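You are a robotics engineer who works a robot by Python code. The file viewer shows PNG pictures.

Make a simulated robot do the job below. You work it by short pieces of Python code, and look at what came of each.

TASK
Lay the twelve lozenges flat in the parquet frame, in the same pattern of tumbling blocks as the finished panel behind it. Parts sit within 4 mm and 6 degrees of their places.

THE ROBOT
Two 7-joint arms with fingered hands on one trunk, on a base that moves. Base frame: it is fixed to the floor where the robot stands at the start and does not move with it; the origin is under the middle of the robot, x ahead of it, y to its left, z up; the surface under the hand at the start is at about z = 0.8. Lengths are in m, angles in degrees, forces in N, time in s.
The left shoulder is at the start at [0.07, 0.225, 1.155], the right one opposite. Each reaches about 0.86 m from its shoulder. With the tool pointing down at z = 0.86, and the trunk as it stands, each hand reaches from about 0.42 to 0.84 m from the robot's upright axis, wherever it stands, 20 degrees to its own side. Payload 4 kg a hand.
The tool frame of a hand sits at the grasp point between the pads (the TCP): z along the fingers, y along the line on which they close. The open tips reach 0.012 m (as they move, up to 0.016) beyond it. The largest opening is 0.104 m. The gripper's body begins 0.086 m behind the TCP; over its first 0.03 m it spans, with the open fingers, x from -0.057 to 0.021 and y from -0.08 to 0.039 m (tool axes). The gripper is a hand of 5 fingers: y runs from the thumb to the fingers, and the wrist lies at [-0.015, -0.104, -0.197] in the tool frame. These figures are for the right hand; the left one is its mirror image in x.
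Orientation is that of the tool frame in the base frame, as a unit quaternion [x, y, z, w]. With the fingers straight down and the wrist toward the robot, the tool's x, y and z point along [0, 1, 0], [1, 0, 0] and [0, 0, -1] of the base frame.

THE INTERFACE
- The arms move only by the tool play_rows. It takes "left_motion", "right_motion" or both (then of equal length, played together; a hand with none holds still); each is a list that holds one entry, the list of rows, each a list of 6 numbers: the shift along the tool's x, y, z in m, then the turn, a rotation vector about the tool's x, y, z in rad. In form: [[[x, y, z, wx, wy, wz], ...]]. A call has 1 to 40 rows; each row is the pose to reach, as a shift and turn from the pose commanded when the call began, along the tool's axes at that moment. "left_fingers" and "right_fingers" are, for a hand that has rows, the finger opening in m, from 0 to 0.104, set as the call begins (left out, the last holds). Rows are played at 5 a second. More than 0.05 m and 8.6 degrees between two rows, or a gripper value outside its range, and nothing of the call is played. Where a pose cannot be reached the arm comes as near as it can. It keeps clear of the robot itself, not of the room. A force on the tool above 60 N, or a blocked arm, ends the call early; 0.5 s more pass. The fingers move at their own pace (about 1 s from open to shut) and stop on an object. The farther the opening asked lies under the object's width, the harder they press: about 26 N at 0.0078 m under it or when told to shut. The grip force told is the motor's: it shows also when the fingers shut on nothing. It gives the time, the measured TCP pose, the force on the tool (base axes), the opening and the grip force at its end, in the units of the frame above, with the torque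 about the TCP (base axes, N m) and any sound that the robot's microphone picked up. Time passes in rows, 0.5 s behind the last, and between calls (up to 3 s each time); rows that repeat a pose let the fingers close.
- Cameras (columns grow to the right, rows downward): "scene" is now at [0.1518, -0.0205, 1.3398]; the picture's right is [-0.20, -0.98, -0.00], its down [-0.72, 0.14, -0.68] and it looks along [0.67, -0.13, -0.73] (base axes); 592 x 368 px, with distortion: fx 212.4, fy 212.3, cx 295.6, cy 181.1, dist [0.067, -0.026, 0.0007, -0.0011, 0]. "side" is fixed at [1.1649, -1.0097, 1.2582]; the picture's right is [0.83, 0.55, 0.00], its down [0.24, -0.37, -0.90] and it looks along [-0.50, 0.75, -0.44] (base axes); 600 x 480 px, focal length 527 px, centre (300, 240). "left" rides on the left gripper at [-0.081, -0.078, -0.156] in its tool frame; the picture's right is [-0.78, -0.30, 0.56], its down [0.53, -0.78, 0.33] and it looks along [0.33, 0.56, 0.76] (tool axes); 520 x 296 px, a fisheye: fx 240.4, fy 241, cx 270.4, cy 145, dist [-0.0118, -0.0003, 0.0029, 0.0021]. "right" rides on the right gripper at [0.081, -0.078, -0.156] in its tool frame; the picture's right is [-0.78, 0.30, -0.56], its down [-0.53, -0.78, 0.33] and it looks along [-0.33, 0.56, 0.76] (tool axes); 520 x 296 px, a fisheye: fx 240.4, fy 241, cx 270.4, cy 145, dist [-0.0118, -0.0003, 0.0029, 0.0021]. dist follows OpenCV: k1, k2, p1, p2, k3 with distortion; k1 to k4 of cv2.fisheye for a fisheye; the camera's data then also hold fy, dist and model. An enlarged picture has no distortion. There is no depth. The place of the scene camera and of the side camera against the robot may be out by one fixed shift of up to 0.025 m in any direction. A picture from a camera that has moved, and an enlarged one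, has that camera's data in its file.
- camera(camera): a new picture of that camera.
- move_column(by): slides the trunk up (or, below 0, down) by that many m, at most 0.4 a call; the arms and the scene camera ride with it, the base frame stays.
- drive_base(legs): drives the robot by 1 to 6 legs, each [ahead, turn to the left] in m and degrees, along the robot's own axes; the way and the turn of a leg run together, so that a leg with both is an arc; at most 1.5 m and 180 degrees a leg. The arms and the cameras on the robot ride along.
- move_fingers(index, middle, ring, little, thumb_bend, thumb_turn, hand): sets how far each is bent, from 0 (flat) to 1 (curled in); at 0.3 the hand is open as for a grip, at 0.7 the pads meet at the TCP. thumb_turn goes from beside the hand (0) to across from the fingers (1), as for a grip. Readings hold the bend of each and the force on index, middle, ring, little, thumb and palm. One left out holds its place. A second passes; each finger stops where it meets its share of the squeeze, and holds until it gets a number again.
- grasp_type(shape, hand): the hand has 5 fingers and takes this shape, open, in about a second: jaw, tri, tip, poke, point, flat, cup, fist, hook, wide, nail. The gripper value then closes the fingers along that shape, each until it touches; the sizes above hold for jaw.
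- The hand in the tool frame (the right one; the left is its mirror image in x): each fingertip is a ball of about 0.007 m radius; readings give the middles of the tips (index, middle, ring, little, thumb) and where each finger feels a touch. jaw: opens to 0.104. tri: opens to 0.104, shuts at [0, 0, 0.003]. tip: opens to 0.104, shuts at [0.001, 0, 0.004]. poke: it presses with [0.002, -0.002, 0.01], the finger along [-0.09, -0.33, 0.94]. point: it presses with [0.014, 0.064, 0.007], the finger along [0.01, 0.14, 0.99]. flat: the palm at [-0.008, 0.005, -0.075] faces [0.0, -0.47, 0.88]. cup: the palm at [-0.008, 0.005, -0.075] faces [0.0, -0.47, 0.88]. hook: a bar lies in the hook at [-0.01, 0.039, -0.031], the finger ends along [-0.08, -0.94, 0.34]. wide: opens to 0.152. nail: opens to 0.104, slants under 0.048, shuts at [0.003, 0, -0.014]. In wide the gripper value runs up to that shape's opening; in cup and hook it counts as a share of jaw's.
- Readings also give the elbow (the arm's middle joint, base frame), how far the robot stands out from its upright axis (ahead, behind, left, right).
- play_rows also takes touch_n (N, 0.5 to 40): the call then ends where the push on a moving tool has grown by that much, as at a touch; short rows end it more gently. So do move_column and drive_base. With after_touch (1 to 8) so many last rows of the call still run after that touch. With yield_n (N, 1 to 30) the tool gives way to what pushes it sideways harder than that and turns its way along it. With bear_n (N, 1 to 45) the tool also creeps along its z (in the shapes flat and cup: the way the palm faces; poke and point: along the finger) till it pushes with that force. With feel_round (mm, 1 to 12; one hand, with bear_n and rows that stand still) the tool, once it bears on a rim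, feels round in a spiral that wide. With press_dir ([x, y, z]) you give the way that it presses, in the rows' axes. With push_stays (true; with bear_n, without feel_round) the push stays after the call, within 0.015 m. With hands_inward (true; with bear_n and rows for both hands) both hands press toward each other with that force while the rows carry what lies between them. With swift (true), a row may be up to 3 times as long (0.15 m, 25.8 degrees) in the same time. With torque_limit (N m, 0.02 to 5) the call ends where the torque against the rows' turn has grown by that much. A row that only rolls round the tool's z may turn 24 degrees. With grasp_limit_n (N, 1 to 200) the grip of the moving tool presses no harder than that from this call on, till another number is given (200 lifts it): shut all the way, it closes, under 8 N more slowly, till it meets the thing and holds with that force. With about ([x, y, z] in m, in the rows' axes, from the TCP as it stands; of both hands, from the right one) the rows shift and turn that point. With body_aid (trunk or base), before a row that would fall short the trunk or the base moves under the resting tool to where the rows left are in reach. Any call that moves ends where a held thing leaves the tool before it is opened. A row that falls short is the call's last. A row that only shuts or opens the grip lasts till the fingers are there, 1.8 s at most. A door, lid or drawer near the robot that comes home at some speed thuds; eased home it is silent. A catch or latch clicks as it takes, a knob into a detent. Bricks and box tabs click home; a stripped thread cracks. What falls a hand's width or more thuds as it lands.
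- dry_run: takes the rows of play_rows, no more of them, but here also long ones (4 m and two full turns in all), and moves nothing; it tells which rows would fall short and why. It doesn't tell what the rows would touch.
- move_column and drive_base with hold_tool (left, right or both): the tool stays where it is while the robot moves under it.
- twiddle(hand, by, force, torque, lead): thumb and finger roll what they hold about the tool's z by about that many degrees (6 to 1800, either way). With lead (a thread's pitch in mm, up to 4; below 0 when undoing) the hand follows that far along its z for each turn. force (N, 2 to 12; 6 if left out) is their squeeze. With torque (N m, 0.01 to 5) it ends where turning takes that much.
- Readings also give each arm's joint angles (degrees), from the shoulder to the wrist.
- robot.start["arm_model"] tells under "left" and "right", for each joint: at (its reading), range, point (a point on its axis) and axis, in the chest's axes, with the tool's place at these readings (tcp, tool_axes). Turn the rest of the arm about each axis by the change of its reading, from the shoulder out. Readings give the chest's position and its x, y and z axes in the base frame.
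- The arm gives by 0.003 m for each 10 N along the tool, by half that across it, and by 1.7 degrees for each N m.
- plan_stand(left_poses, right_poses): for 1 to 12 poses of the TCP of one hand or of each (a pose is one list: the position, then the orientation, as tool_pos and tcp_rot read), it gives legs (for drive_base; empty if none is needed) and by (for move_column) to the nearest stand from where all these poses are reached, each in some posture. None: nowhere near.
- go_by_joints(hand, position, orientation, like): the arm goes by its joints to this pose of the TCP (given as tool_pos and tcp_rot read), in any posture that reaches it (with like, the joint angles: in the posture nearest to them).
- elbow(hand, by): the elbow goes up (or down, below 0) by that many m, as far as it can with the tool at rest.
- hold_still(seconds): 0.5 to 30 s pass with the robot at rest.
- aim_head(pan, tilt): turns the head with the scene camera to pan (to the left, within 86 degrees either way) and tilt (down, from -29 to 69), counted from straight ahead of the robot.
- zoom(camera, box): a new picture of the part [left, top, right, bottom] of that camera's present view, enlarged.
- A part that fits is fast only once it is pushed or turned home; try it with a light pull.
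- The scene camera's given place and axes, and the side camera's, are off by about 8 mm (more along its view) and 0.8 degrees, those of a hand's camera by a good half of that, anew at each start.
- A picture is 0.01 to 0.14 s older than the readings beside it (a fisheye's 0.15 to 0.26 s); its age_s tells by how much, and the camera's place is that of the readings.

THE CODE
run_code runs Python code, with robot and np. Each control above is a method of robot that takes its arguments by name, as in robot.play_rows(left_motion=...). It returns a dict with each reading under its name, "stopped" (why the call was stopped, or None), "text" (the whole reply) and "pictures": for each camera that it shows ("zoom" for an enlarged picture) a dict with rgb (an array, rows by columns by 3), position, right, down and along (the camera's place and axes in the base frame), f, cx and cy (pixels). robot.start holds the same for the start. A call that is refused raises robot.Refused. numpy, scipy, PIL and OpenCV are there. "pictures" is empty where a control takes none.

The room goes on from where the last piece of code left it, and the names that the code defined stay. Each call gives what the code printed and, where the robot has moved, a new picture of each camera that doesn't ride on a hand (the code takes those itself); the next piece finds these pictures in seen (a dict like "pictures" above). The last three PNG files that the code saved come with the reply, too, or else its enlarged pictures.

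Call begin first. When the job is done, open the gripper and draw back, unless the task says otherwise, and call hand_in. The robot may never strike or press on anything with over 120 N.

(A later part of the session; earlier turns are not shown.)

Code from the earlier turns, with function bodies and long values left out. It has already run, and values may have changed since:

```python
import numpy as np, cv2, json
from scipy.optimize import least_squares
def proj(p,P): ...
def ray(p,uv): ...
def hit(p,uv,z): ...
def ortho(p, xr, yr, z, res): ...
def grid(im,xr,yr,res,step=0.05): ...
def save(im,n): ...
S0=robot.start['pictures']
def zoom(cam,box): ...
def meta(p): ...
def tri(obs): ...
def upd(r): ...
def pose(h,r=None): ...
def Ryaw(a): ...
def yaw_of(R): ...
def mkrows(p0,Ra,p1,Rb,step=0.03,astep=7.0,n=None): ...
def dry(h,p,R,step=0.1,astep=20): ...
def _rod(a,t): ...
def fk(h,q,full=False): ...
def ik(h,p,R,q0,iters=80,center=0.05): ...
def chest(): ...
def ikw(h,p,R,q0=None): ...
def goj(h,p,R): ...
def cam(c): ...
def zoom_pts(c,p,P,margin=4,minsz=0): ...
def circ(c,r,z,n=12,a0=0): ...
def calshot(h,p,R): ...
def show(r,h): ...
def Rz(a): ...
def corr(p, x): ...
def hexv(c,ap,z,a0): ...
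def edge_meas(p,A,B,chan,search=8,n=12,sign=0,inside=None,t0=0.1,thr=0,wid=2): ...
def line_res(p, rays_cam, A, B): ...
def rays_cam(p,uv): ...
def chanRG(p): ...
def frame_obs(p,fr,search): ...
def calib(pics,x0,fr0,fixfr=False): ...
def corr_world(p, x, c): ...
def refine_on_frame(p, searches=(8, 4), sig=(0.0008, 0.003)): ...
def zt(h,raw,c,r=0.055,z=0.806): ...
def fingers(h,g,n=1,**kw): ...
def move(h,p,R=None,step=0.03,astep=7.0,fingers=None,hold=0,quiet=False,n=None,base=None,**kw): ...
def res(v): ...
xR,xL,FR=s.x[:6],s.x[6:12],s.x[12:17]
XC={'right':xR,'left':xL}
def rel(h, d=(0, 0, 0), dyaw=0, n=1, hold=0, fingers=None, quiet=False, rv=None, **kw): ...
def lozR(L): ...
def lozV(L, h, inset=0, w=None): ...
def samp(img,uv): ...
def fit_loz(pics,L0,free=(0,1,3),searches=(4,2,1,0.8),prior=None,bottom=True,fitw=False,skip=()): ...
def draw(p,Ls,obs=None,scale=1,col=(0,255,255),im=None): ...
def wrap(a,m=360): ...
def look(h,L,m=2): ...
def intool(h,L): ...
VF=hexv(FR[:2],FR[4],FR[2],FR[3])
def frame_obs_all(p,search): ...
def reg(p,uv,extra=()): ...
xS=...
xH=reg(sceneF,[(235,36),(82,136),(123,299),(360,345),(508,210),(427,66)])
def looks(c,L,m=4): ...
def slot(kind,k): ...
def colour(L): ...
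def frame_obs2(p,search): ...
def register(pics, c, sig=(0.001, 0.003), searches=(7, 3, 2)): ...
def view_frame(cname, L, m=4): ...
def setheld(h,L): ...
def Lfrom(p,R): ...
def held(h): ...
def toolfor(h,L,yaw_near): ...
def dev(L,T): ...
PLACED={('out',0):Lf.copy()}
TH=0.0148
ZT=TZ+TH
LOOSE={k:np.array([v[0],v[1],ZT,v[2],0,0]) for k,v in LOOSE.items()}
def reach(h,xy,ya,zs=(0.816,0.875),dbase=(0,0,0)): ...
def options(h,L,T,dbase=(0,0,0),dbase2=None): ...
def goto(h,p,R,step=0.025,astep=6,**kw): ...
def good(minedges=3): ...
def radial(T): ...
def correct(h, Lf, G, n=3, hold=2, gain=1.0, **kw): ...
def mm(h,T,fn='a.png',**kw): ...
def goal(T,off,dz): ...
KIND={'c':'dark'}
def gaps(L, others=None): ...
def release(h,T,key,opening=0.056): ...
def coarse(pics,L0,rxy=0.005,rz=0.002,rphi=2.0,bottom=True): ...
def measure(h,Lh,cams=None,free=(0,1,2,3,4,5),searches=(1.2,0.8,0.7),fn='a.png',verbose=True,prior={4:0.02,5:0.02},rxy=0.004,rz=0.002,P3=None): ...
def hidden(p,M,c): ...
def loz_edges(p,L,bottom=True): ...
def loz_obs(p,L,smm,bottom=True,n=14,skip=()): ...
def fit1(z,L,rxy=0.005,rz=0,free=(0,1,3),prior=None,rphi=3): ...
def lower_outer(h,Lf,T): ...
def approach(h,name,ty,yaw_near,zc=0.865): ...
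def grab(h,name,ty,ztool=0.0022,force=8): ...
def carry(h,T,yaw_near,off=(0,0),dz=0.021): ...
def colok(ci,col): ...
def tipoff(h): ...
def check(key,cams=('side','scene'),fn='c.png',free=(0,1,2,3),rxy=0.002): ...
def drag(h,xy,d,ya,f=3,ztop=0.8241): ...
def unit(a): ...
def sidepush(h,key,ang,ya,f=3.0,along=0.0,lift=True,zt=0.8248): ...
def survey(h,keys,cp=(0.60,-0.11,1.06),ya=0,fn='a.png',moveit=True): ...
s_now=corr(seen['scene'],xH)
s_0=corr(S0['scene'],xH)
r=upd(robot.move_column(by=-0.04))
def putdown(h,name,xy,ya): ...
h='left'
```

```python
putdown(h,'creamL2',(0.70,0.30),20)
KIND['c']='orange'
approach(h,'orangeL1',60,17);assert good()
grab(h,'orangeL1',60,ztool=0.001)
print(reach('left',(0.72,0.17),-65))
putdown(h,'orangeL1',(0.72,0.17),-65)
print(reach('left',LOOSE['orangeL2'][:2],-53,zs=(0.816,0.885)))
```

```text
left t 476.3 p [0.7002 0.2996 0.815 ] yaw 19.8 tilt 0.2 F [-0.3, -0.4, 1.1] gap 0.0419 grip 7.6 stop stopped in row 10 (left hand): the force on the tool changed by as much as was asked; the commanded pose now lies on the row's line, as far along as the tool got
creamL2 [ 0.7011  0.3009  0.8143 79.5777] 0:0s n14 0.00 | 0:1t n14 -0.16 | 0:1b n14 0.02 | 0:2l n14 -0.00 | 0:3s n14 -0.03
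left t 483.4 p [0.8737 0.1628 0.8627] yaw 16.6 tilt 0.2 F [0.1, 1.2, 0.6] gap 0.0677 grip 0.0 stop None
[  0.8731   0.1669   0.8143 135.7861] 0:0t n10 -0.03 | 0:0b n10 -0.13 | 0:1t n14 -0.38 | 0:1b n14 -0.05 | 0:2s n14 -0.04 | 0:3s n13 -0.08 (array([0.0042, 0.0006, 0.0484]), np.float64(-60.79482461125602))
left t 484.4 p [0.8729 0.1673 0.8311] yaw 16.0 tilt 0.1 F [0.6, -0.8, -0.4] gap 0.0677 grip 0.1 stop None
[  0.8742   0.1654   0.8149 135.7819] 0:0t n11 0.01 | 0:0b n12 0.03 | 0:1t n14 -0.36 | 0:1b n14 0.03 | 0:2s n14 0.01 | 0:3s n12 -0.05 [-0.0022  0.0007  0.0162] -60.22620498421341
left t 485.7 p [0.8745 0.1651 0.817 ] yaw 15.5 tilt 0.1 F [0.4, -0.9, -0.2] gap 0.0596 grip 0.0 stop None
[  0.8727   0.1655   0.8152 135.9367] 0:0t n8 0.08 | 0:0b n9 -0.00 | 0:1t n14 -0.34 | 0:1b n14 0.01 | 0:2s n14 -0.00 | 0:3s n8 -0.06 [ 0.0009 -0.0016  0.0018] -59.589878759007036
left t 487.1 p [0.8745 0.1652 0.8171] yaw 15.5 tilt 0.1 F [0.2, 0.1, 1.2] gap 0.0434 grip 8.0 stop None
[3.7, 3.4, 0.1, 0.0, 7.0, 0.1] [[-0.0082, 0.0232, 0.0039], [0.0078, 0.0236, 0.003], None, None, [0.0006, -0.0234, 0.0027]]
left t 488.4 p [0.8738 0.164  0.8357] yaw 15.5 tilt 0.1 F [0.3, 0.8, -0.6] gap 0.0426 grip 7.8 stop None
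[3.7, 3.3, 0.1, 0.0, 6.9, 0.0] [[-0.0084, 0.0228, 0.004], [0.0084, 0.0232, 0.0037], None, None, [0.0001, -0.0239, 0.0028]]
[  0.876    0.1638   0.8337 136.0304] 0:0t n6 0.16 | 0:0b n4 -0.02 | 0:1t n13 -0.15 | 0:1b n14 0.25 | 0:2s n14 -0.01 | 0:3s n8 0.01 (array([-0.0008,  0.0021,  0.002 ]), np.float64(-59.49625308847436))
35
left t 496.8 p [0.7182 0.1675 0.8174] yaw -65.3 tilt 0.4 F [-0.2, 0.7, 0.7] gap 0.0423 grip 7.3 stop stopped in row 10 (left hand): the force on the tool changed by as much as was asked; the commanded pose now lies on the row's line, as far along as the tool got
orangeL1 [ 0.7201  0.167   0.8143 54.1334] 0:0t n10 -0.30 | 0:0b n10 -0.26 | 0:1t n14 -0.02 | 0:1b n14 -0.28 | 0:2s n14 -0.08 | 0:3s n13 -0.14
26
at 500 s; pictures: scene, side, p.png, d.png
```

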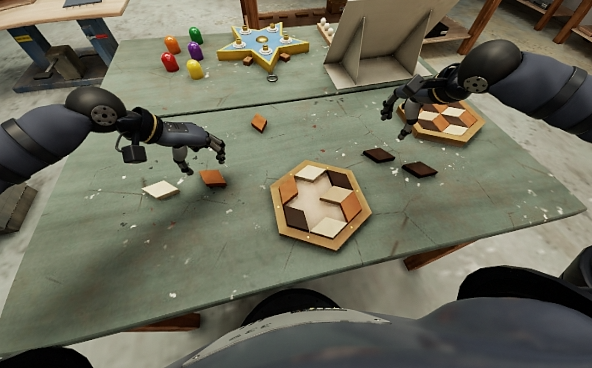

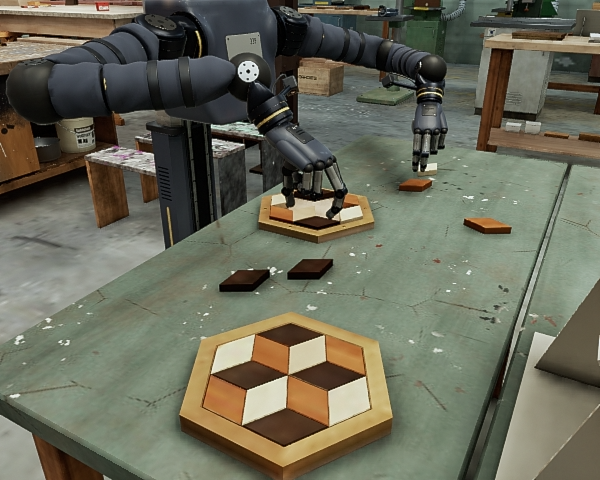

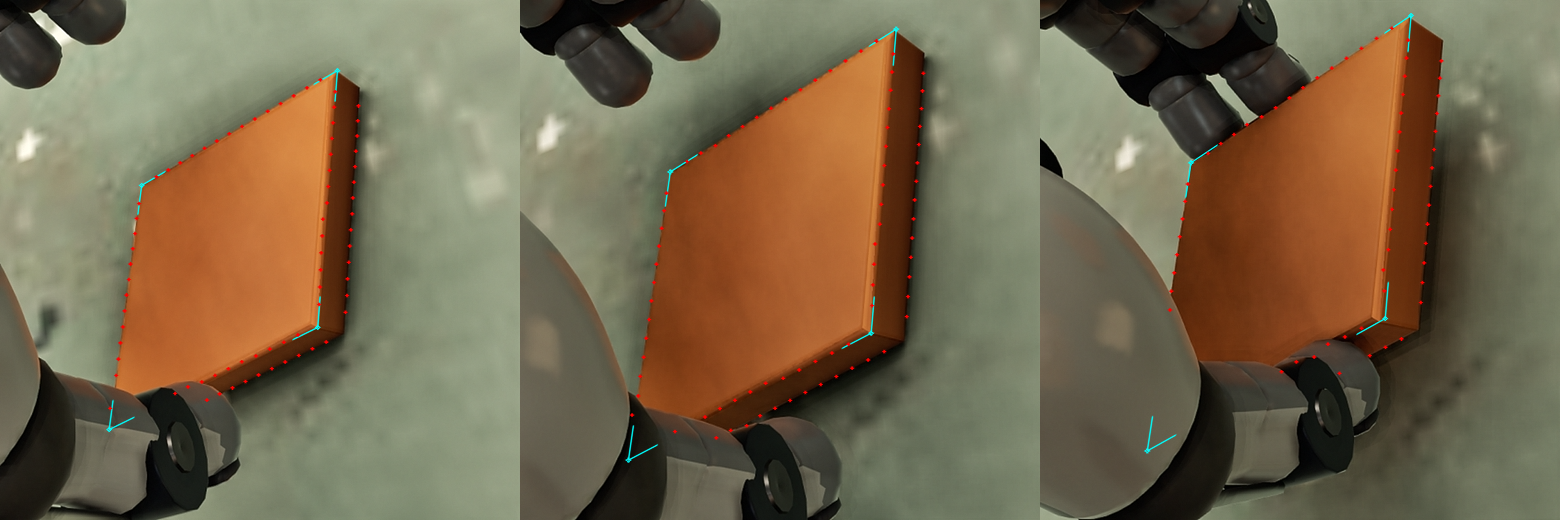

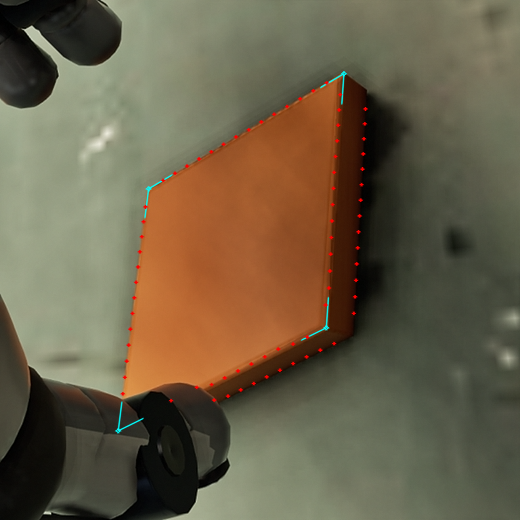

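```python
assert np.linalg.norm(LOOSE['orangeL1'][:2]-[0.72,0.17])<0.01
approach(h,'orangeL2',120,-53);assert good()
grab(h,'orangeL2',120,ztool=0.001)
putdown(h,'orangeL2',(0.765,0.05),-25)
rel(h,[0,0,0.05],n=2,quiet=True)
for db in((-0.22,0,0.0),(-0.16,0,0.0),(-0.16,0,0.025),(-0.12,0,0.025)):
    print('base',db)
    for hh,n,sl_ in(('right','darkR1',('in',3)),('right','darkR2',('in',0)),('left','creamL2',('in',1)),('left','orangeL1',('in',2)),('left','orangeL2',('in',5))):
        print(' ',hh,n,sl_);options(hh,LOOSE[n],slot(*sl_),dbase=db)
```

```text
left t 504.3 p [0.9341 0.0247 0.8637] yaw -52.8 tilt 0.6 F [0.0, -0.9, 0.0] gap 0.0679 grip 0.1 stop None
[0.9336 0.0275 0.8143 5.4894] 0:0s n14 0.05 | 0:1t n14 -0.21 | 0:1b n14 -0.02 | 0:2l n14 0.16 | 0:3s n14 -0.09 (array([ 0.0008, -0.0026,  0.0494]), np.float64(58.29427701684554))
left t 505.4 p [0.933  0.0283 0.83  ] yaw -54.6 tilt 0.3 F [-0.1, -0.2, 0.5] gap 0.0679 grip 0.0 stop None
[0.934  0.0254 0.8143 5.6433] 0:0s n14 0.00 | 0:1t n14 -0.10 | 0:1b n14 -0.03 | 0:2l n14 -0.07 | 0:3s n14 -0.02 [-0.0008  0.0029  0.0157] 60.2583897325498
left t 506.8 p [0.9341 0.0237 0.8157] yaw -54.6 tilt 0.1 F [-0.5, 0.1, -0.5] gap 0.06 grip 0.1 stop None
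[0.9337 0.0262 0.8144 5.6704] 0:0s n7 -0.04 | 0:1t n14 -0.05 | 0:1b n14 0.01 | 0:2l n12 -0.06 | 0:3s n14 -0.01 [ 0.0011 -0.0023  0.0013] 60.285740218819825
left t 508.5 p [0.9341 0.0237 0.8158] yaw -54.6 tilt 0.1 F [0.8, 0.7, 0.3] gap 0.0411 grip 7.9 stop None
[4.1, 3.5, 0.0, 0.0, 7.7, 0.0] [[-0.0082, 0.0232, 0.0041], [0.0094, 0.0235, 0.0034], None, None, [0.0009, -0.0244, 0.0035]]
left t 509.8 p [0.9349 0.0236 0.8366] yaw -54.6 tilt 0.1 F [-0.9, 0.7, -0.6] gap 0.0421 grip 7.7 stop None
[3.4, 4.0, 0.1, 0.0, 7.4, 0.0] [[-0.0091, 0.0234, 0.0038], [0.0094, 0.0228, 0.0028], None, None, [0.0004, -0.0248, 0.0034]]
[0.9362 0.0242 0.8352 4.8505] 0:0s n6 -0.42 | 0:1t n13 -0.17 | 0:1b n13 0.04 | 0:2l n14 -0.03 | 0:3s n14 -0.02 (array([0.0014, 0.0003, 0.0014]), np.float64(59.46583470232031))
left t 517.2 p [0.7621 0.0486 0.8152] yaw -24.8 tilt 0.0 F [-0.1, 0.0, -0.8] gap 0.0425 grip 8.3 stop stopped in row 12 (left hand): the force on the tool changed by as much as was asked; the commanded pose now lies on the row's line, as far along as the tool got
orangeL2 [ 0.7644  0.0506  0.8143 35.3372] 0:0s n14 -0.03 | 0:1t n14 -0.27 | 0:1b n14 -0.07 | 0:2l n14 -0.13 | 0:3s n13 -0.45
base (-0.22, 0, 0.0)
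  right darkR1 ('in', 3)
   type 60 pick [(125, -103), (-55, 26)] place [(94, 34), (-86, 2)]
   type 120 pick [(5, 50)] place [(-26, 20)]
  right darkR2 ('in', 0)
   type 60 pick [(124, -140), (-56, 25)] place [(94, 30), (-86, 5)]
   type 120 pick [(4, 42)] place [(-26, 24)]
  left creamL2 ('in', 1)
   type 60 pick [(-40, 37)] place [(-26, 33)]
   type 120 pick [(20, 38)] place [(34, 17)]
  left orangeL1 ('in', 2)
   type 60 pick [(114, -71), (-66, 11)] place [(34, 15)]
   type 120 pick [(-6, 45)] place [(-86, 31), (94, -174)]
  left orangeL2 ('in', 5)
   type 60 pick [(95, -122), (-85, -84)] place [(34, -77)]
   type 120 pick [(-25, 16)] place [(-86, -2), (94, -261)]
base (-0.16, 0, 0.0)
  right darkR1 ('in', 3)
   type 60 pick [(125, -38), (-55, 24)] place [(94, 38), (-86, 10)]
   type 120 pick [(5, 53)] place [(-26, 16)]
  right darkR2 ('in', 0)
   type 60 pick [(124, -76), (-56, 22)] place [(94, 35), (-86, 7)]
   type 120 pick [(4, 48)] place [(-26, 20)]
  left creamL2 ('in', 1)
   type 60 pick [(-40, 47)] place [(-26, 37)]
   type 120 pick [(20, 36)] place [(34, 14)]
  left orangeL1 ('in', 2)
   type 60 pick [(114, -10), (-66, 40)] place [(34, 13)]
   type 120 pick [(-6, 42)] place [(-86, 37), (94, 1)]
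  left orangeL2 ('in', 5)
   type 60 pick [(95, -61), (-85, -14)] place [(34, 6)]
   type 120 pick [(-25, 36)] place [(-86, 21), (94, -300)]
base (-0.16, 0, 0.025)
  right darkR1 ('in', 3)
   type 60 pick [(125, -44), (-55, 26)] place [(94, 39), (-86, -22)]
   type 120 pick [(5, 55)] place [(-26, 16)]
  right darkR2 ('in', 0)
   type 60 pick [(124, -81), (-56, 22)] place [(94, 36), (-86, -13)]
   type 120 pick [(4, 50)] place [(-26, 19)]
  left creamL2 ('in', 1)
   type 60 pick [(-40, 48)] place [(-26, 37)]
   type 120 pick [(20, 37)] place [(34, 13)]
  left orangeL1 ('in', 2)
   type 60 pick [(114, -16), (-66, 42)] place [(34, 11)]
   type 120 pick [(-6, 43)] place [(-86, 36), (94, 0)]
  left orangeL2 ('in', 5)
   type 60 pick [(95, -66), (-85, -20)] place [(34, 5)]
   type 120 pick [(-25, 35)] place [(-86, 20), (94, -311)]
base (-0.12, 0, 0.025)
  right darkR1 ('in', 3)
   type 60 pick [(125, 1), (-55, 24)] place [(94, 39), (-86, -39)]
   type 120 pick [(5, 46)] place [(-26, 12)]
  right darkR2 ('in', 0)
   type 60 pick [(124, -39), (-56, 21)] place [(94, 39), (-86, -42)]
   type 120 pick [(4, 50)] place [(-26, 17)]
  left creamL2 ('in', 1)
   type 60 pick [(-40, 51)] place [(-26, 35)]
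   type 120 pick [(20, 36)] place [(34, 12)]
  left orangeL1 ('in', 2)
   type 60 pick [(114, -23), (-66, 44)] place [(34, 10)]
   type 120 pick [(-6, 41)] place [(-86, 39), (94, -2)]
  left orangeL2 ('in', 5)
   type 60 pick [(95, -35), (-85, 22)] place [(34, 8)]
   type 120 pick [(-25, 41)] place [(-86, 25), (94, -313)]
at 521 s; pictures: scene, side, p.png, d.png
```

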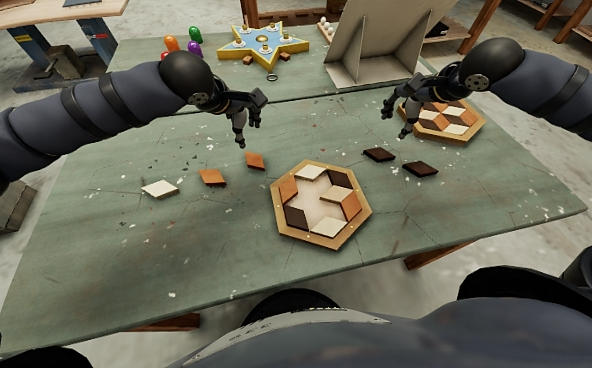

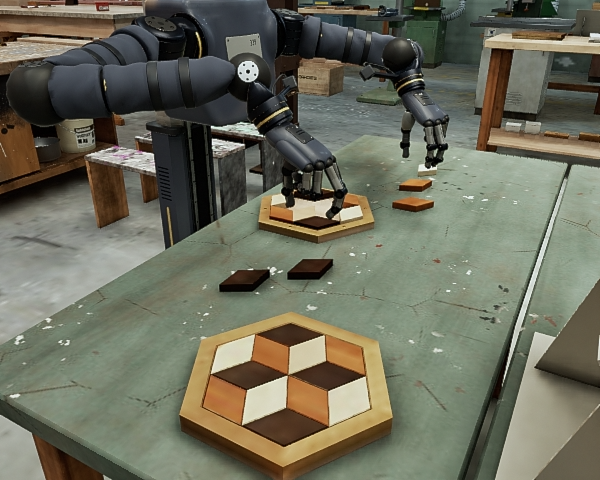

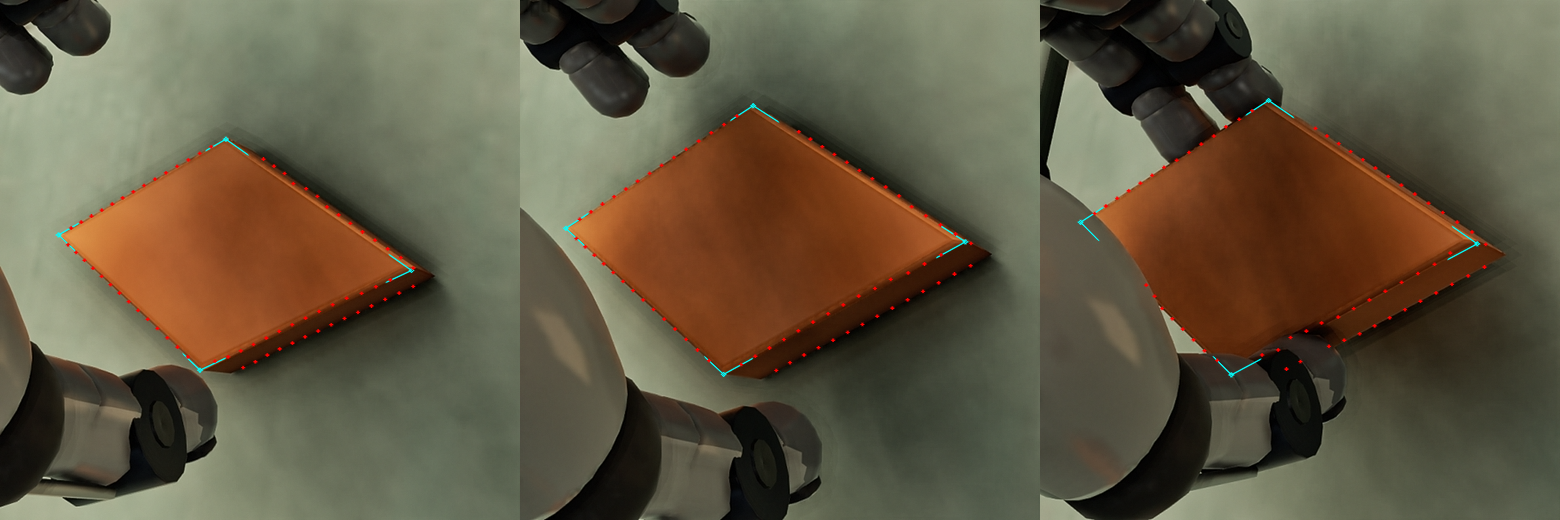

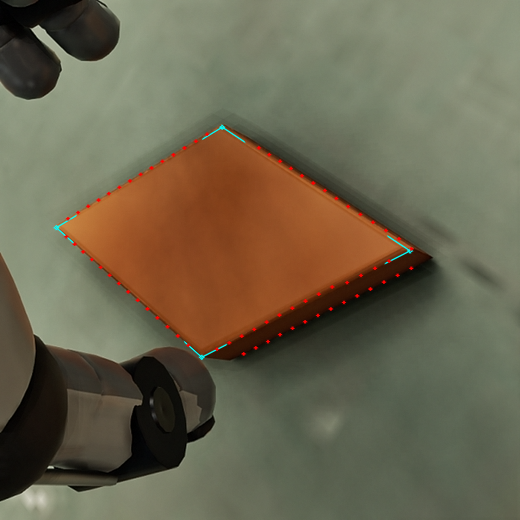

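```python
r=upd(robot.drive_base(legs=[[-0.16,0]]));print(r['stopped'],r['robot x, y, heading'],r['chest position'])
goto('right',[0.60,-0.45,0.93],Ryaw(10))
goto('left',[0.65,0.15,0.92],Ryaw(-25))
r=upd(robot.aim_head(pan=-11,tilt=50))
raw=corr(cam('scene'),xH);zf=zoom_pts('scene',raw,hexv(FR[:2],FR[4]+0.01,FR[2],FR[3]),4)
x=xH.copy()
for s_ in(20,8,3,2):
    ob=frame_obs2(corr(zf,x),s_)
    def res2(v):
        q=corr(zf,v);return np.concatenate([line_res(q,rc,VF[i],VF[(i+1)%6])*1000/0.3 for i,rc,_ in ob]+[(v[:3]-xH[:3])/0.003,(v[3:]-xH[3:])/0.004])
    s=least_squares(res2,x,loss='soft_l1',x_scale=1e-3);x=s.x;print(x,[(i,len(rc)) for i,rc,_ in ob],np.sqrt(np.mean(s.fun**2)))
XC['scene']=x
save(draw(corr(zf,x),list(PLACED.values()),scale=2),'a.png')
h='left';KIND['c']='orange'
approach(h,'orangeL2',120,-25);assert good()
grab(h,'orangeL2',120,ztool=0.0028)
```

```text
None [0.0619, -0.0033, 0.0] [0.0634, 0.0008, 1.1348]
right t 524.9 p [ 0.5993 -0.4502  0.9287] yaw 10.0 tilt 0.1 F [-0.7, 0.5, 0.2] gap 0.0606 grip 0.0 stop None
left t 526.2 p [0.6486 0.1519 0.9193] yaw -24.9 tilt 0.3 F [-0.2, 0.1, 0.1] gap 0.0622 grip 0.0 stop None
[-0.0075  0.0238 -0.0114 -0.0096  0.0181  0.0123] [(0, 20), (2, 20), (3, 20), (4, 20), (5, 20)] 0.08976758714284401
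[-0.0075  0.0239 -0.0114 -0.0095  0.0181  0.0123] [(0, 20), (2, 20), (3, 20), (4, 20), (5, 20)] 0.08966334400051941
[-0.0075  0.0239 -0.0114 -0.0095  0.0181  0.0123] [(0, 20), (2, 20), (3, 20), (4, 20), (5, 20)] 0.0896289773115458
[-0.0075  0.0239 -0.0114 -0.0096  0.0181  0.0123] [(0, 20), (2, 20), (3, 20), (4, 20), (5, 20)] 0.08676586799238187
left t 529.9 p [0.7634 0.0517 0.8648] yaw -24.4 tilt 0.3 F [0.6, -0.5, 0.0] gap 0.0678 grip 0.1 stop None
[ 0.7637  0.0507  0.8143 35.0293] 0:0s n14 0.05 | 0:1t n14 -0.33 | 0:1b n14 -0.11 | 0:2l n14 0.06 | 0:3s n14 -0.10 (array([-0.0006,  0.0005,  0.0505]), np.float64(59.42760812905283))
left t 531.0 p [0.7638 0.051  0.8293] yaw -24.9 tilt 0.2 F [0.0, -0.7, -0.5] gap 0.0678 grip 0.1 stop None
[ 0.7641  0.0489  0.8142 35.3608] 0:0s n14 0.06 | 0:1t n14 -0.21 | 0:1b n14 0.03 | 0:2l n14 0.33 | 0:3s n14 -0.01 [-0.0017  0.0011  0.0151] 60.26892038477865
left t 532.3 p [0.7625 0.0501 0.817 ] yaw -24.9 tilt 0.2 F [0.5, 0.5, 0.4] gap 0.0603 grip 0.1 stop None
[ 0.7632  0.0505  0.8127 34.9348] 0:0s n8 0.01 | 0:1t n14 -0.22 | 0:1b n14 0.12 | 0:2l n14 0.21 | 0:3s n14 -0.01 [0.0007 0.0005 0.0043] 59.842927390783956
left t 534.0 p [0.7626 0.05   0.8172] yaw -24.9 tilt 0.2 F [-0.7, 0.8, 0.6] gap 0.0412 grip 8.2 stop None
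[4.2, 3.7, 0.0, 0.0, 7.9, 0.0] [[-0.0085, 0.0236, 0.0038], [0.0078, 0.0217, 0.0038], None, None, [0.0004, -0.0252, 0.0028]]
left t 535.4 p [0.7624 0.0494 0.8363] yaw -24.9 tilt 0.2 F [0.2, 0.0, 0.2] gap 0.0412 grip 7.9 stop None
[4.0, 3.8, 0.0, 0.0, 7.8, 0.1] [[-0.0091, 0.0213, 0.0046], [0.0079, 0.0213, 0.0045], None, None, [0.0, -0.0248, 0.0037]]
[ 0.7658  0.0517  0.8317 34.2564] 0:0s n8 0.08 | 0:1t n12 0.06 | 0:1b n12 -0.22 | 0:2l n8 0.45 | 0:3s n14 -0.00 (array([0.0035, 0.0021, 0.0046]), np.float64(59.164614805269395))
at 535 s; pictures: scene, side, a.png, p.png
```

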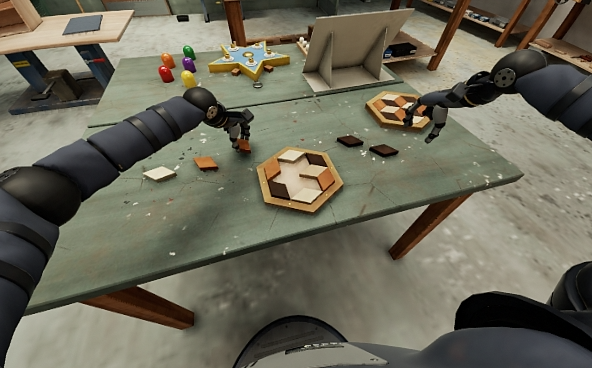

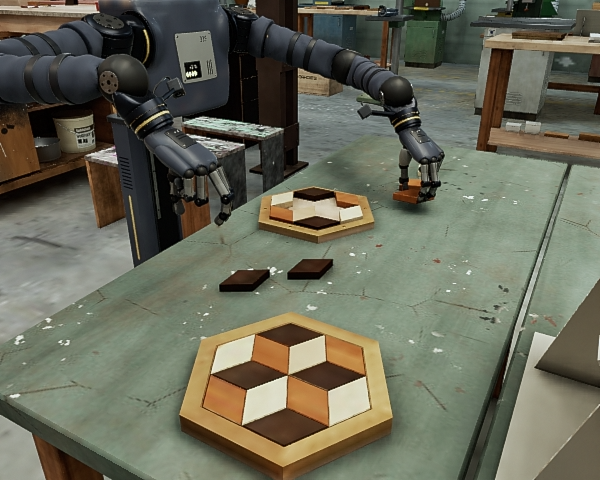

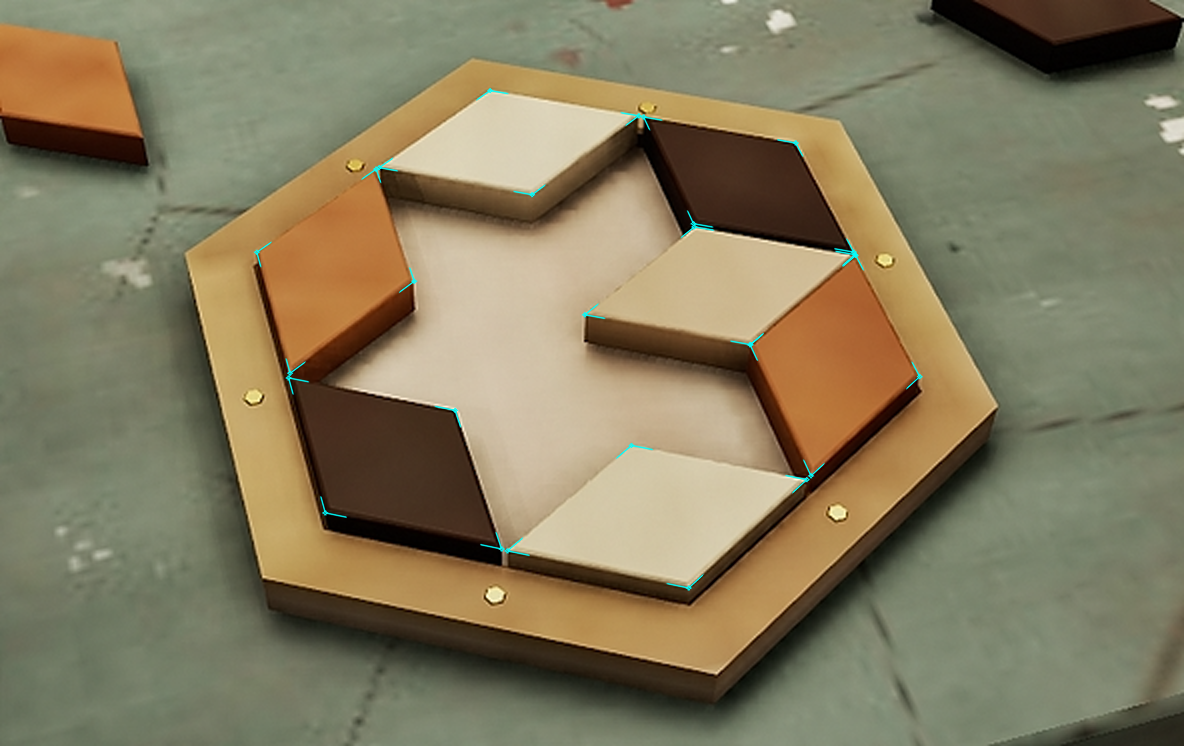

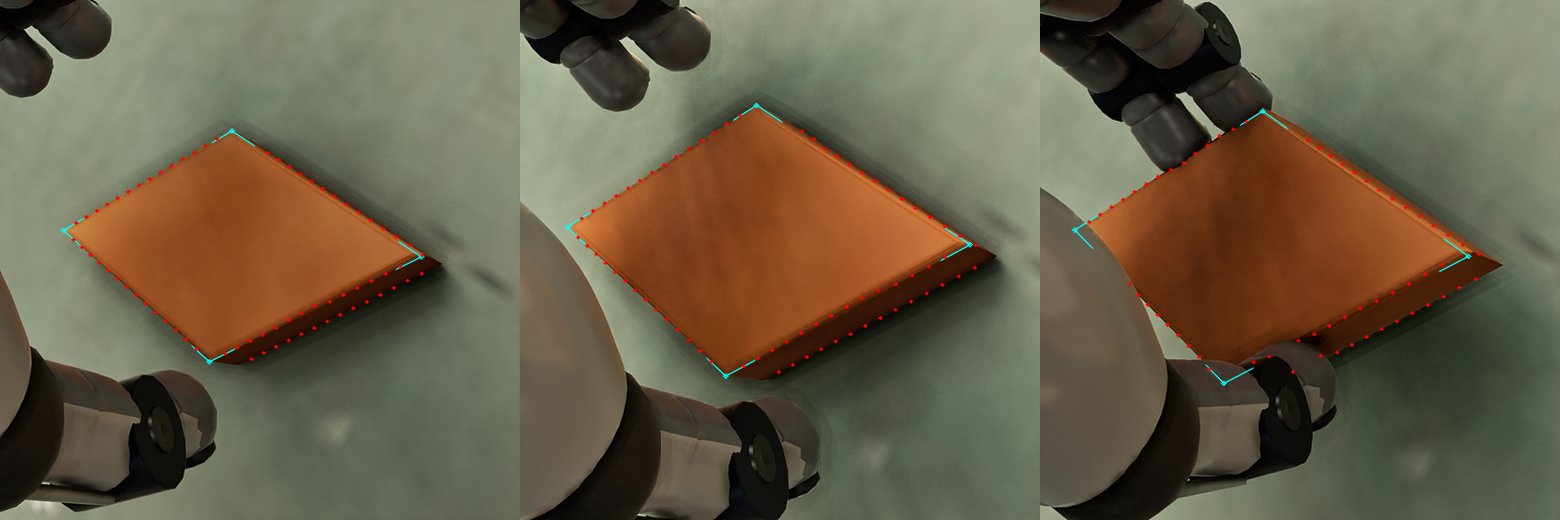

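```python
Lh=held(h);P3=[look(h,Lh),looks('side',Lh),looks('scene',Lh)]
Lf=measure(h,Lh,P3=P3,prior={4:0.06,5:0.06},searches=(2,1.2,0.8));print(Lf[:4],np.degrees(Lf[4:]),intool(h,Lf))
save(zoom_pts('side',corr(S0['side'],xS),[Lf[:3]],0,50)['rgb'],'b.png')
```

```text
[-1.5 -1.   2.   1. ] 0:0s n7 -0.31 | 0:1t n12 0.04 | 0:1b n11 0.15 | 0:2l n0 0.60 | 0:3s n14 -0.03 | 1:0s n5 0.08 | 1:1s n5 -0.58 | 1:2t n14 -0.12 | 1:2b n14 0.07 | 2:1t n9 0.02 | 2:1b n10 -0.19 | 2:2s n14 -0.11 | 2:3s n11 0.03
[ 0.7634  0.0495  0.8343 34.7303] [0.9304 0.9429] (array([0.0005, 0.0008, 0.002 ]), np.float64(59.63841899999343))
at 535 s; pictures: a.png, b.png
```

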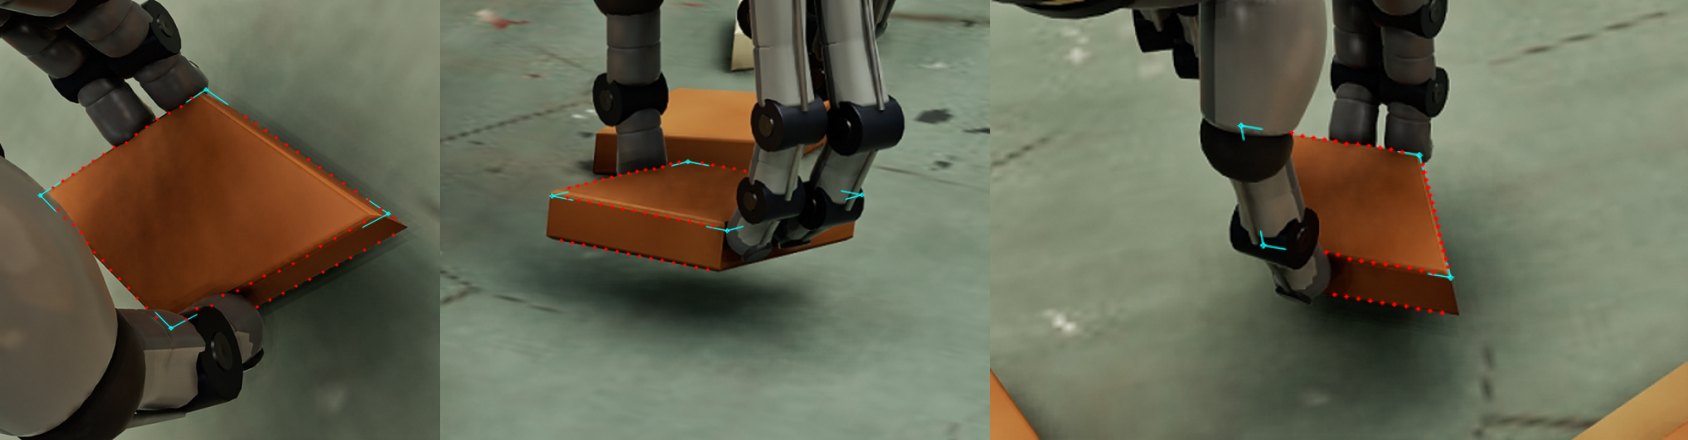

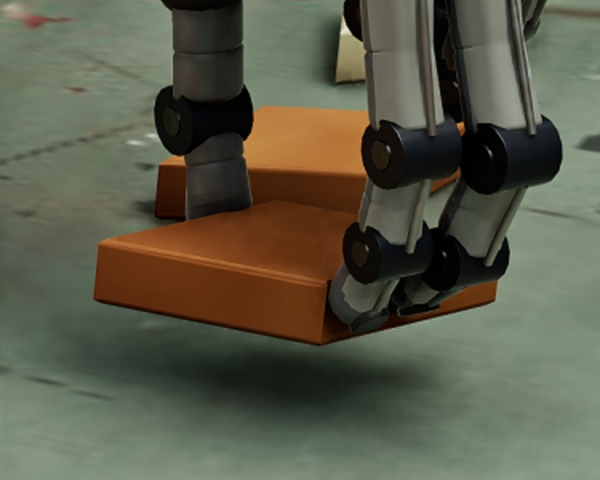

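```python
def slot_goal(T,open_gap=0.0017):
    # centre between facing neighbours; keep open_gap where only one side has a neighbour
    N=[];s=[];info=[]
    for a_ in(60,120):
        n=unit(T[3]+a_);g={}
        for sg in(1,-1):
            for key_,Q in PLACED.items():
                if np.linalg.norm(Q[:2]-T[:2])<0.015: continue
                W=lozV(np.r_[Q[:4],0,0],0)[:,:2];V=lozV(T,0)[:,:2]
                Ms=[(V[i]+V[(i+1)%4])/2 for i in range(4)];M=max(Ms,key=lambda m:sg*(m-T[:2])@n)
                for j in range(4):
                    C=(W[j]+W[(j+1)%4])/2
                    if np.linalg.norm(C-M)<0.012: g[sg]=sg*(C-M)@n
        N.append(n);info.append({k:round(v*1e3,2) for k,v in g.items()})
        s.append((g[1]-g[-1])/2 if len(g)==2 else (g[1]-open_gap if 1 in g else -(g[-1]-open_gap)))
    off=np.linalg.solve(np.array(N),s);print('gaps at nominal',info,'offset',off*1e3);return off
def align(h,Lf,T,off,dz=0.0175,tol=0.0005,ptol=0.8,tries=6):
    for k in range(tries):
        e=Lf[:2]-T[:2]-off;en=max(abs(e@unit(T[3]+60)),abs(e@unit(T[3]+120)));ep=wrap(Lf[3]-T[3],180);tl=np.degrees(np.hypot(Lf[4],Lf[5]))
        if k>0 and en+abs(ep)*0.0005<tol+0.0003 and abs(ep)<ptol and tl<1.5 and Lf[2]-T[2]<dz+0.0012: return Lf,True
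        G=goal(T,off,dz);g=1.0 if k==0 else 0.7
        G[:2]=Lf[:2]+(G[:2]-Lf[:2])*g;G[3]=Lf[3]-ep*0.6
        correct(h,Lf,G,level=tl>1.0,quiet=True,n=2);Lf=mm(h,T,'b.png',verbose=False,rxy=0.003);print('     ',gaps(Lf))
    return Lf,False
setheld(h,Lf)
key=('in',5);T=slot(*key);off=slot_goal(T)
Lf=carry(h,T,-86,off,dz=0.022);print(gaps(Lf))
Lf,ok=align(h,Lf,T,off);print(ok)
```

```text
gaps at nominal [{1: np.float64(1.8), -1: np.float64(1.14)}, {1: np.float64(1.23)}] offset [-0.6908  0.4276]
left t 540.6 p [ 0.6436 -0.1302  0.8455] yaw -85.6 tilt 1.6 F [0.4, 0.1, -0.2] gap 0.0416 grip 8.0 stop None
left x [ 0.4  0.9  0.2  1.7 -0.3 -1.5] n [[(0, 7), (2, 20), (3, 20), (4, 18), (5, 4)], [(0, 12), (3, 16), (4, 18), (5, 5)], [(5, 4)]] rms 0.21
[-0.  2.  0.  1.] 0:0s n8 0.00 | 0:1t n12 -0.22 | 0:1b n13 -0.01 | 0:2l n14 0.05 | 0:3s n11 0.02 | 1:0s n14 -0.00 | 1:1s n8 -0.14 | 1:3t n8 0.14 | 1:3b n8 -0.39 | 2:0s n14 0.01 | 2:1t n10 0.07 | 2:1b n14 0.42 | 2:2t n14 0.13 | 2:2b n14 -0.25 | 2:3s n13 0.04
dx -2.04 dy 1.98 dz 19.18 dphi 0.95 tilt -1.7 0.3
out0 1.11/1.87, in4 0.79/1.24, out5 3.15/3.99
  -> dx -0.25 dy 0.10 dz 17.95 dphi -1.34 tilt -0.5 0.6
      out0 2.32/0.91, in4 2.85/1.12, out5 1.71/0.36
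  -> dx -0.13 dy 0.69 dz 17.22 dphi -0.13 tilt 0.2 0.6
      out0 1.01/0.75, in4 2.41/1.84, out5 1.99/1.80
True
at 543 s; pictures: scene, side, a.png, b.png
```

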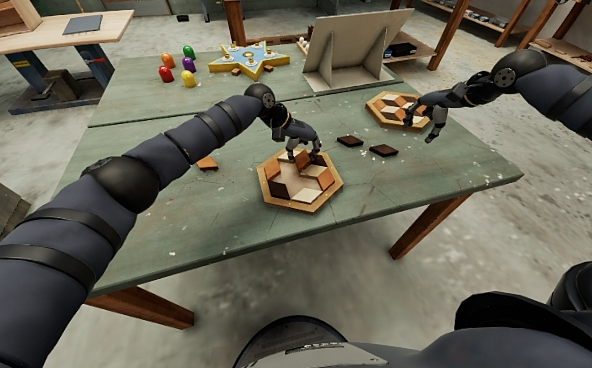

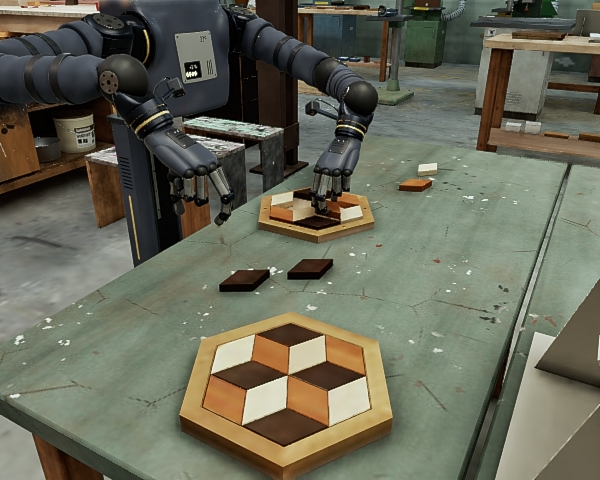

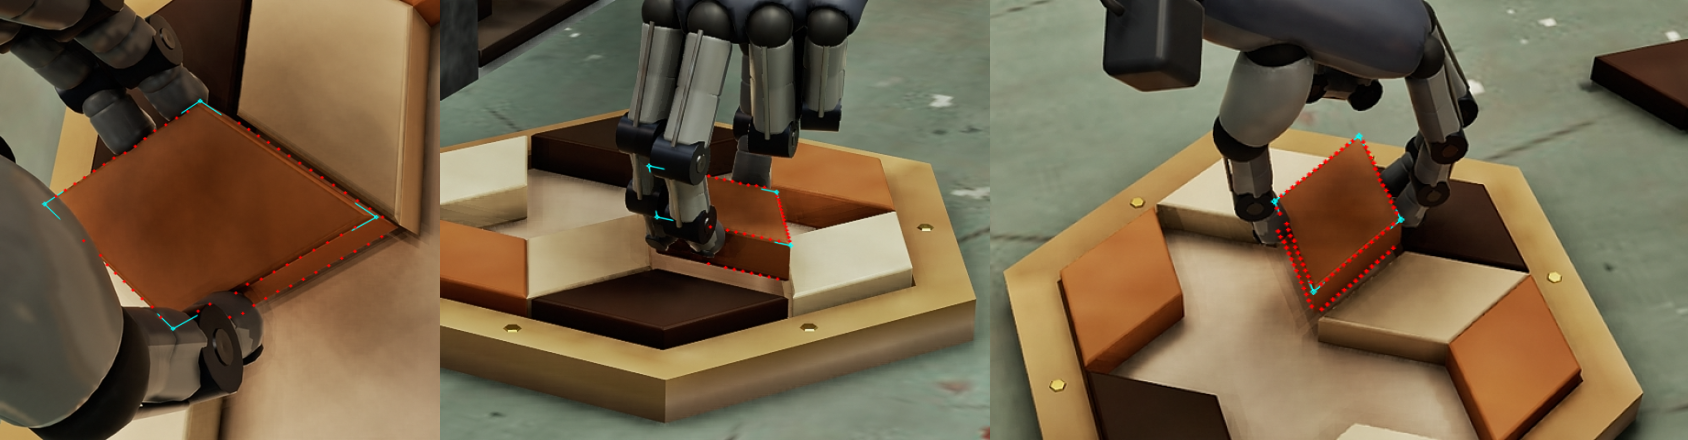

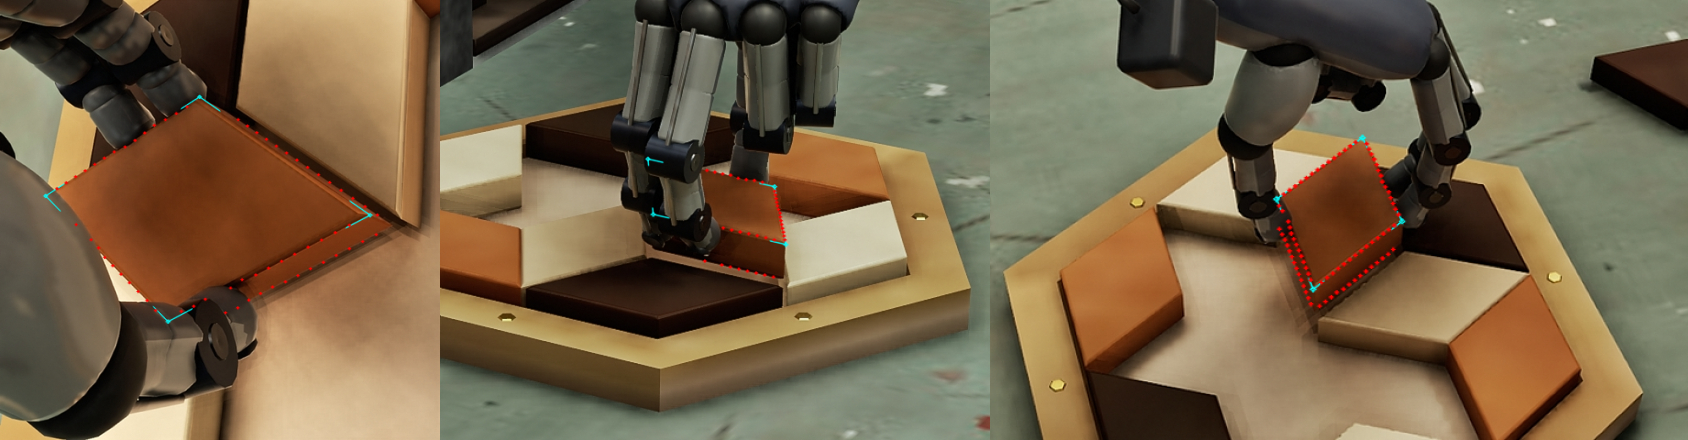

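```python
def insert(h,T,key):
    r=rel(h,[0,0,-0.011],n=13,touch_n=2.0);print(r[h+'_finger forces'],r[h+'_torque'])
    Lf=mm(h,T,'b.png',verbose=False);print(gaps(Lf))
    low=lozV(Lf,TH)[:,2];print('corner depth under the neighbours (mm)',((0.8241-low)*1e3).round(1))
    return Lf,(0.8241-low).min()>0.0012
Lf,ok=insert(h,T,key)
if ok: Lf=release(h,T,key)
```

```text
left t 545.5 p [ 0.6457 -0.1317  0.8371] yaw -85.6 tilt 0.6 F [0.6, -0.7, 0.7] gap 0.0423 grip 7.9 stop stopped in row 12 (left hand): the force on the tool changed by as much as was asked; the commanded pose now lies on the row's line, as far along as the tool got
[5.3, 3.7, 0.0, 0.0, 8.1, 0.1] [-0.05, 0.06, 0.0]
  -> dx -1.24 dy 0.44 dz 10.18 dphi 1.03 tilt -0.5 -0.4
out0 1.25/2.10, in4 0.51/1.05, out5 1.54/2.45
corner depth under the neighbours (mm) [4.2 4.8 5.1 4.5]
left t 547.2 p [ 0.6458 -0.1319  0.8369] yaw -85.6 tilt 0.5 F [0.6, -1.3, -0.7] gap 0.057 grip 0.0 stop None
left x [-0.5  0.7 -3.8  2.7  0.7 -1.1] n [[(0, 7), (2, 20), (3, 20), (4, 18), (5, 5)], [(0, 12), (3, 16), (4, 17), (5, 5)], []] rms 0.20
[-2.5  1.   0.  -1. ] 0:0t n14 -0.28 | 0:1s n14 0.13 | 0:2s n13 0.16 | 0:3t n14 -0.39 | 0:3b n14 -0.28 | 1:0t n14 -0.10 | 1:1t n14 -0.10 | 1:2s n14 -0.07 | 1:3s n14 -0.01 | 2:0t n14 0.02 | 2:1s n14 -0.28 | 2:2s n14 -0.01 | 2:3t n14 0.14 | 2:3b n14 0.27
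RESULT ('in', 5) dx -2.18 dy 0.91 dz -0.08 dphi -0.78 tilt 0.2 0.2 in4 1.30/0.11, out5 2.51/1.70, out0 3.06/2.19
at 548 s; pictures: scene, side, b.png, c.png
```

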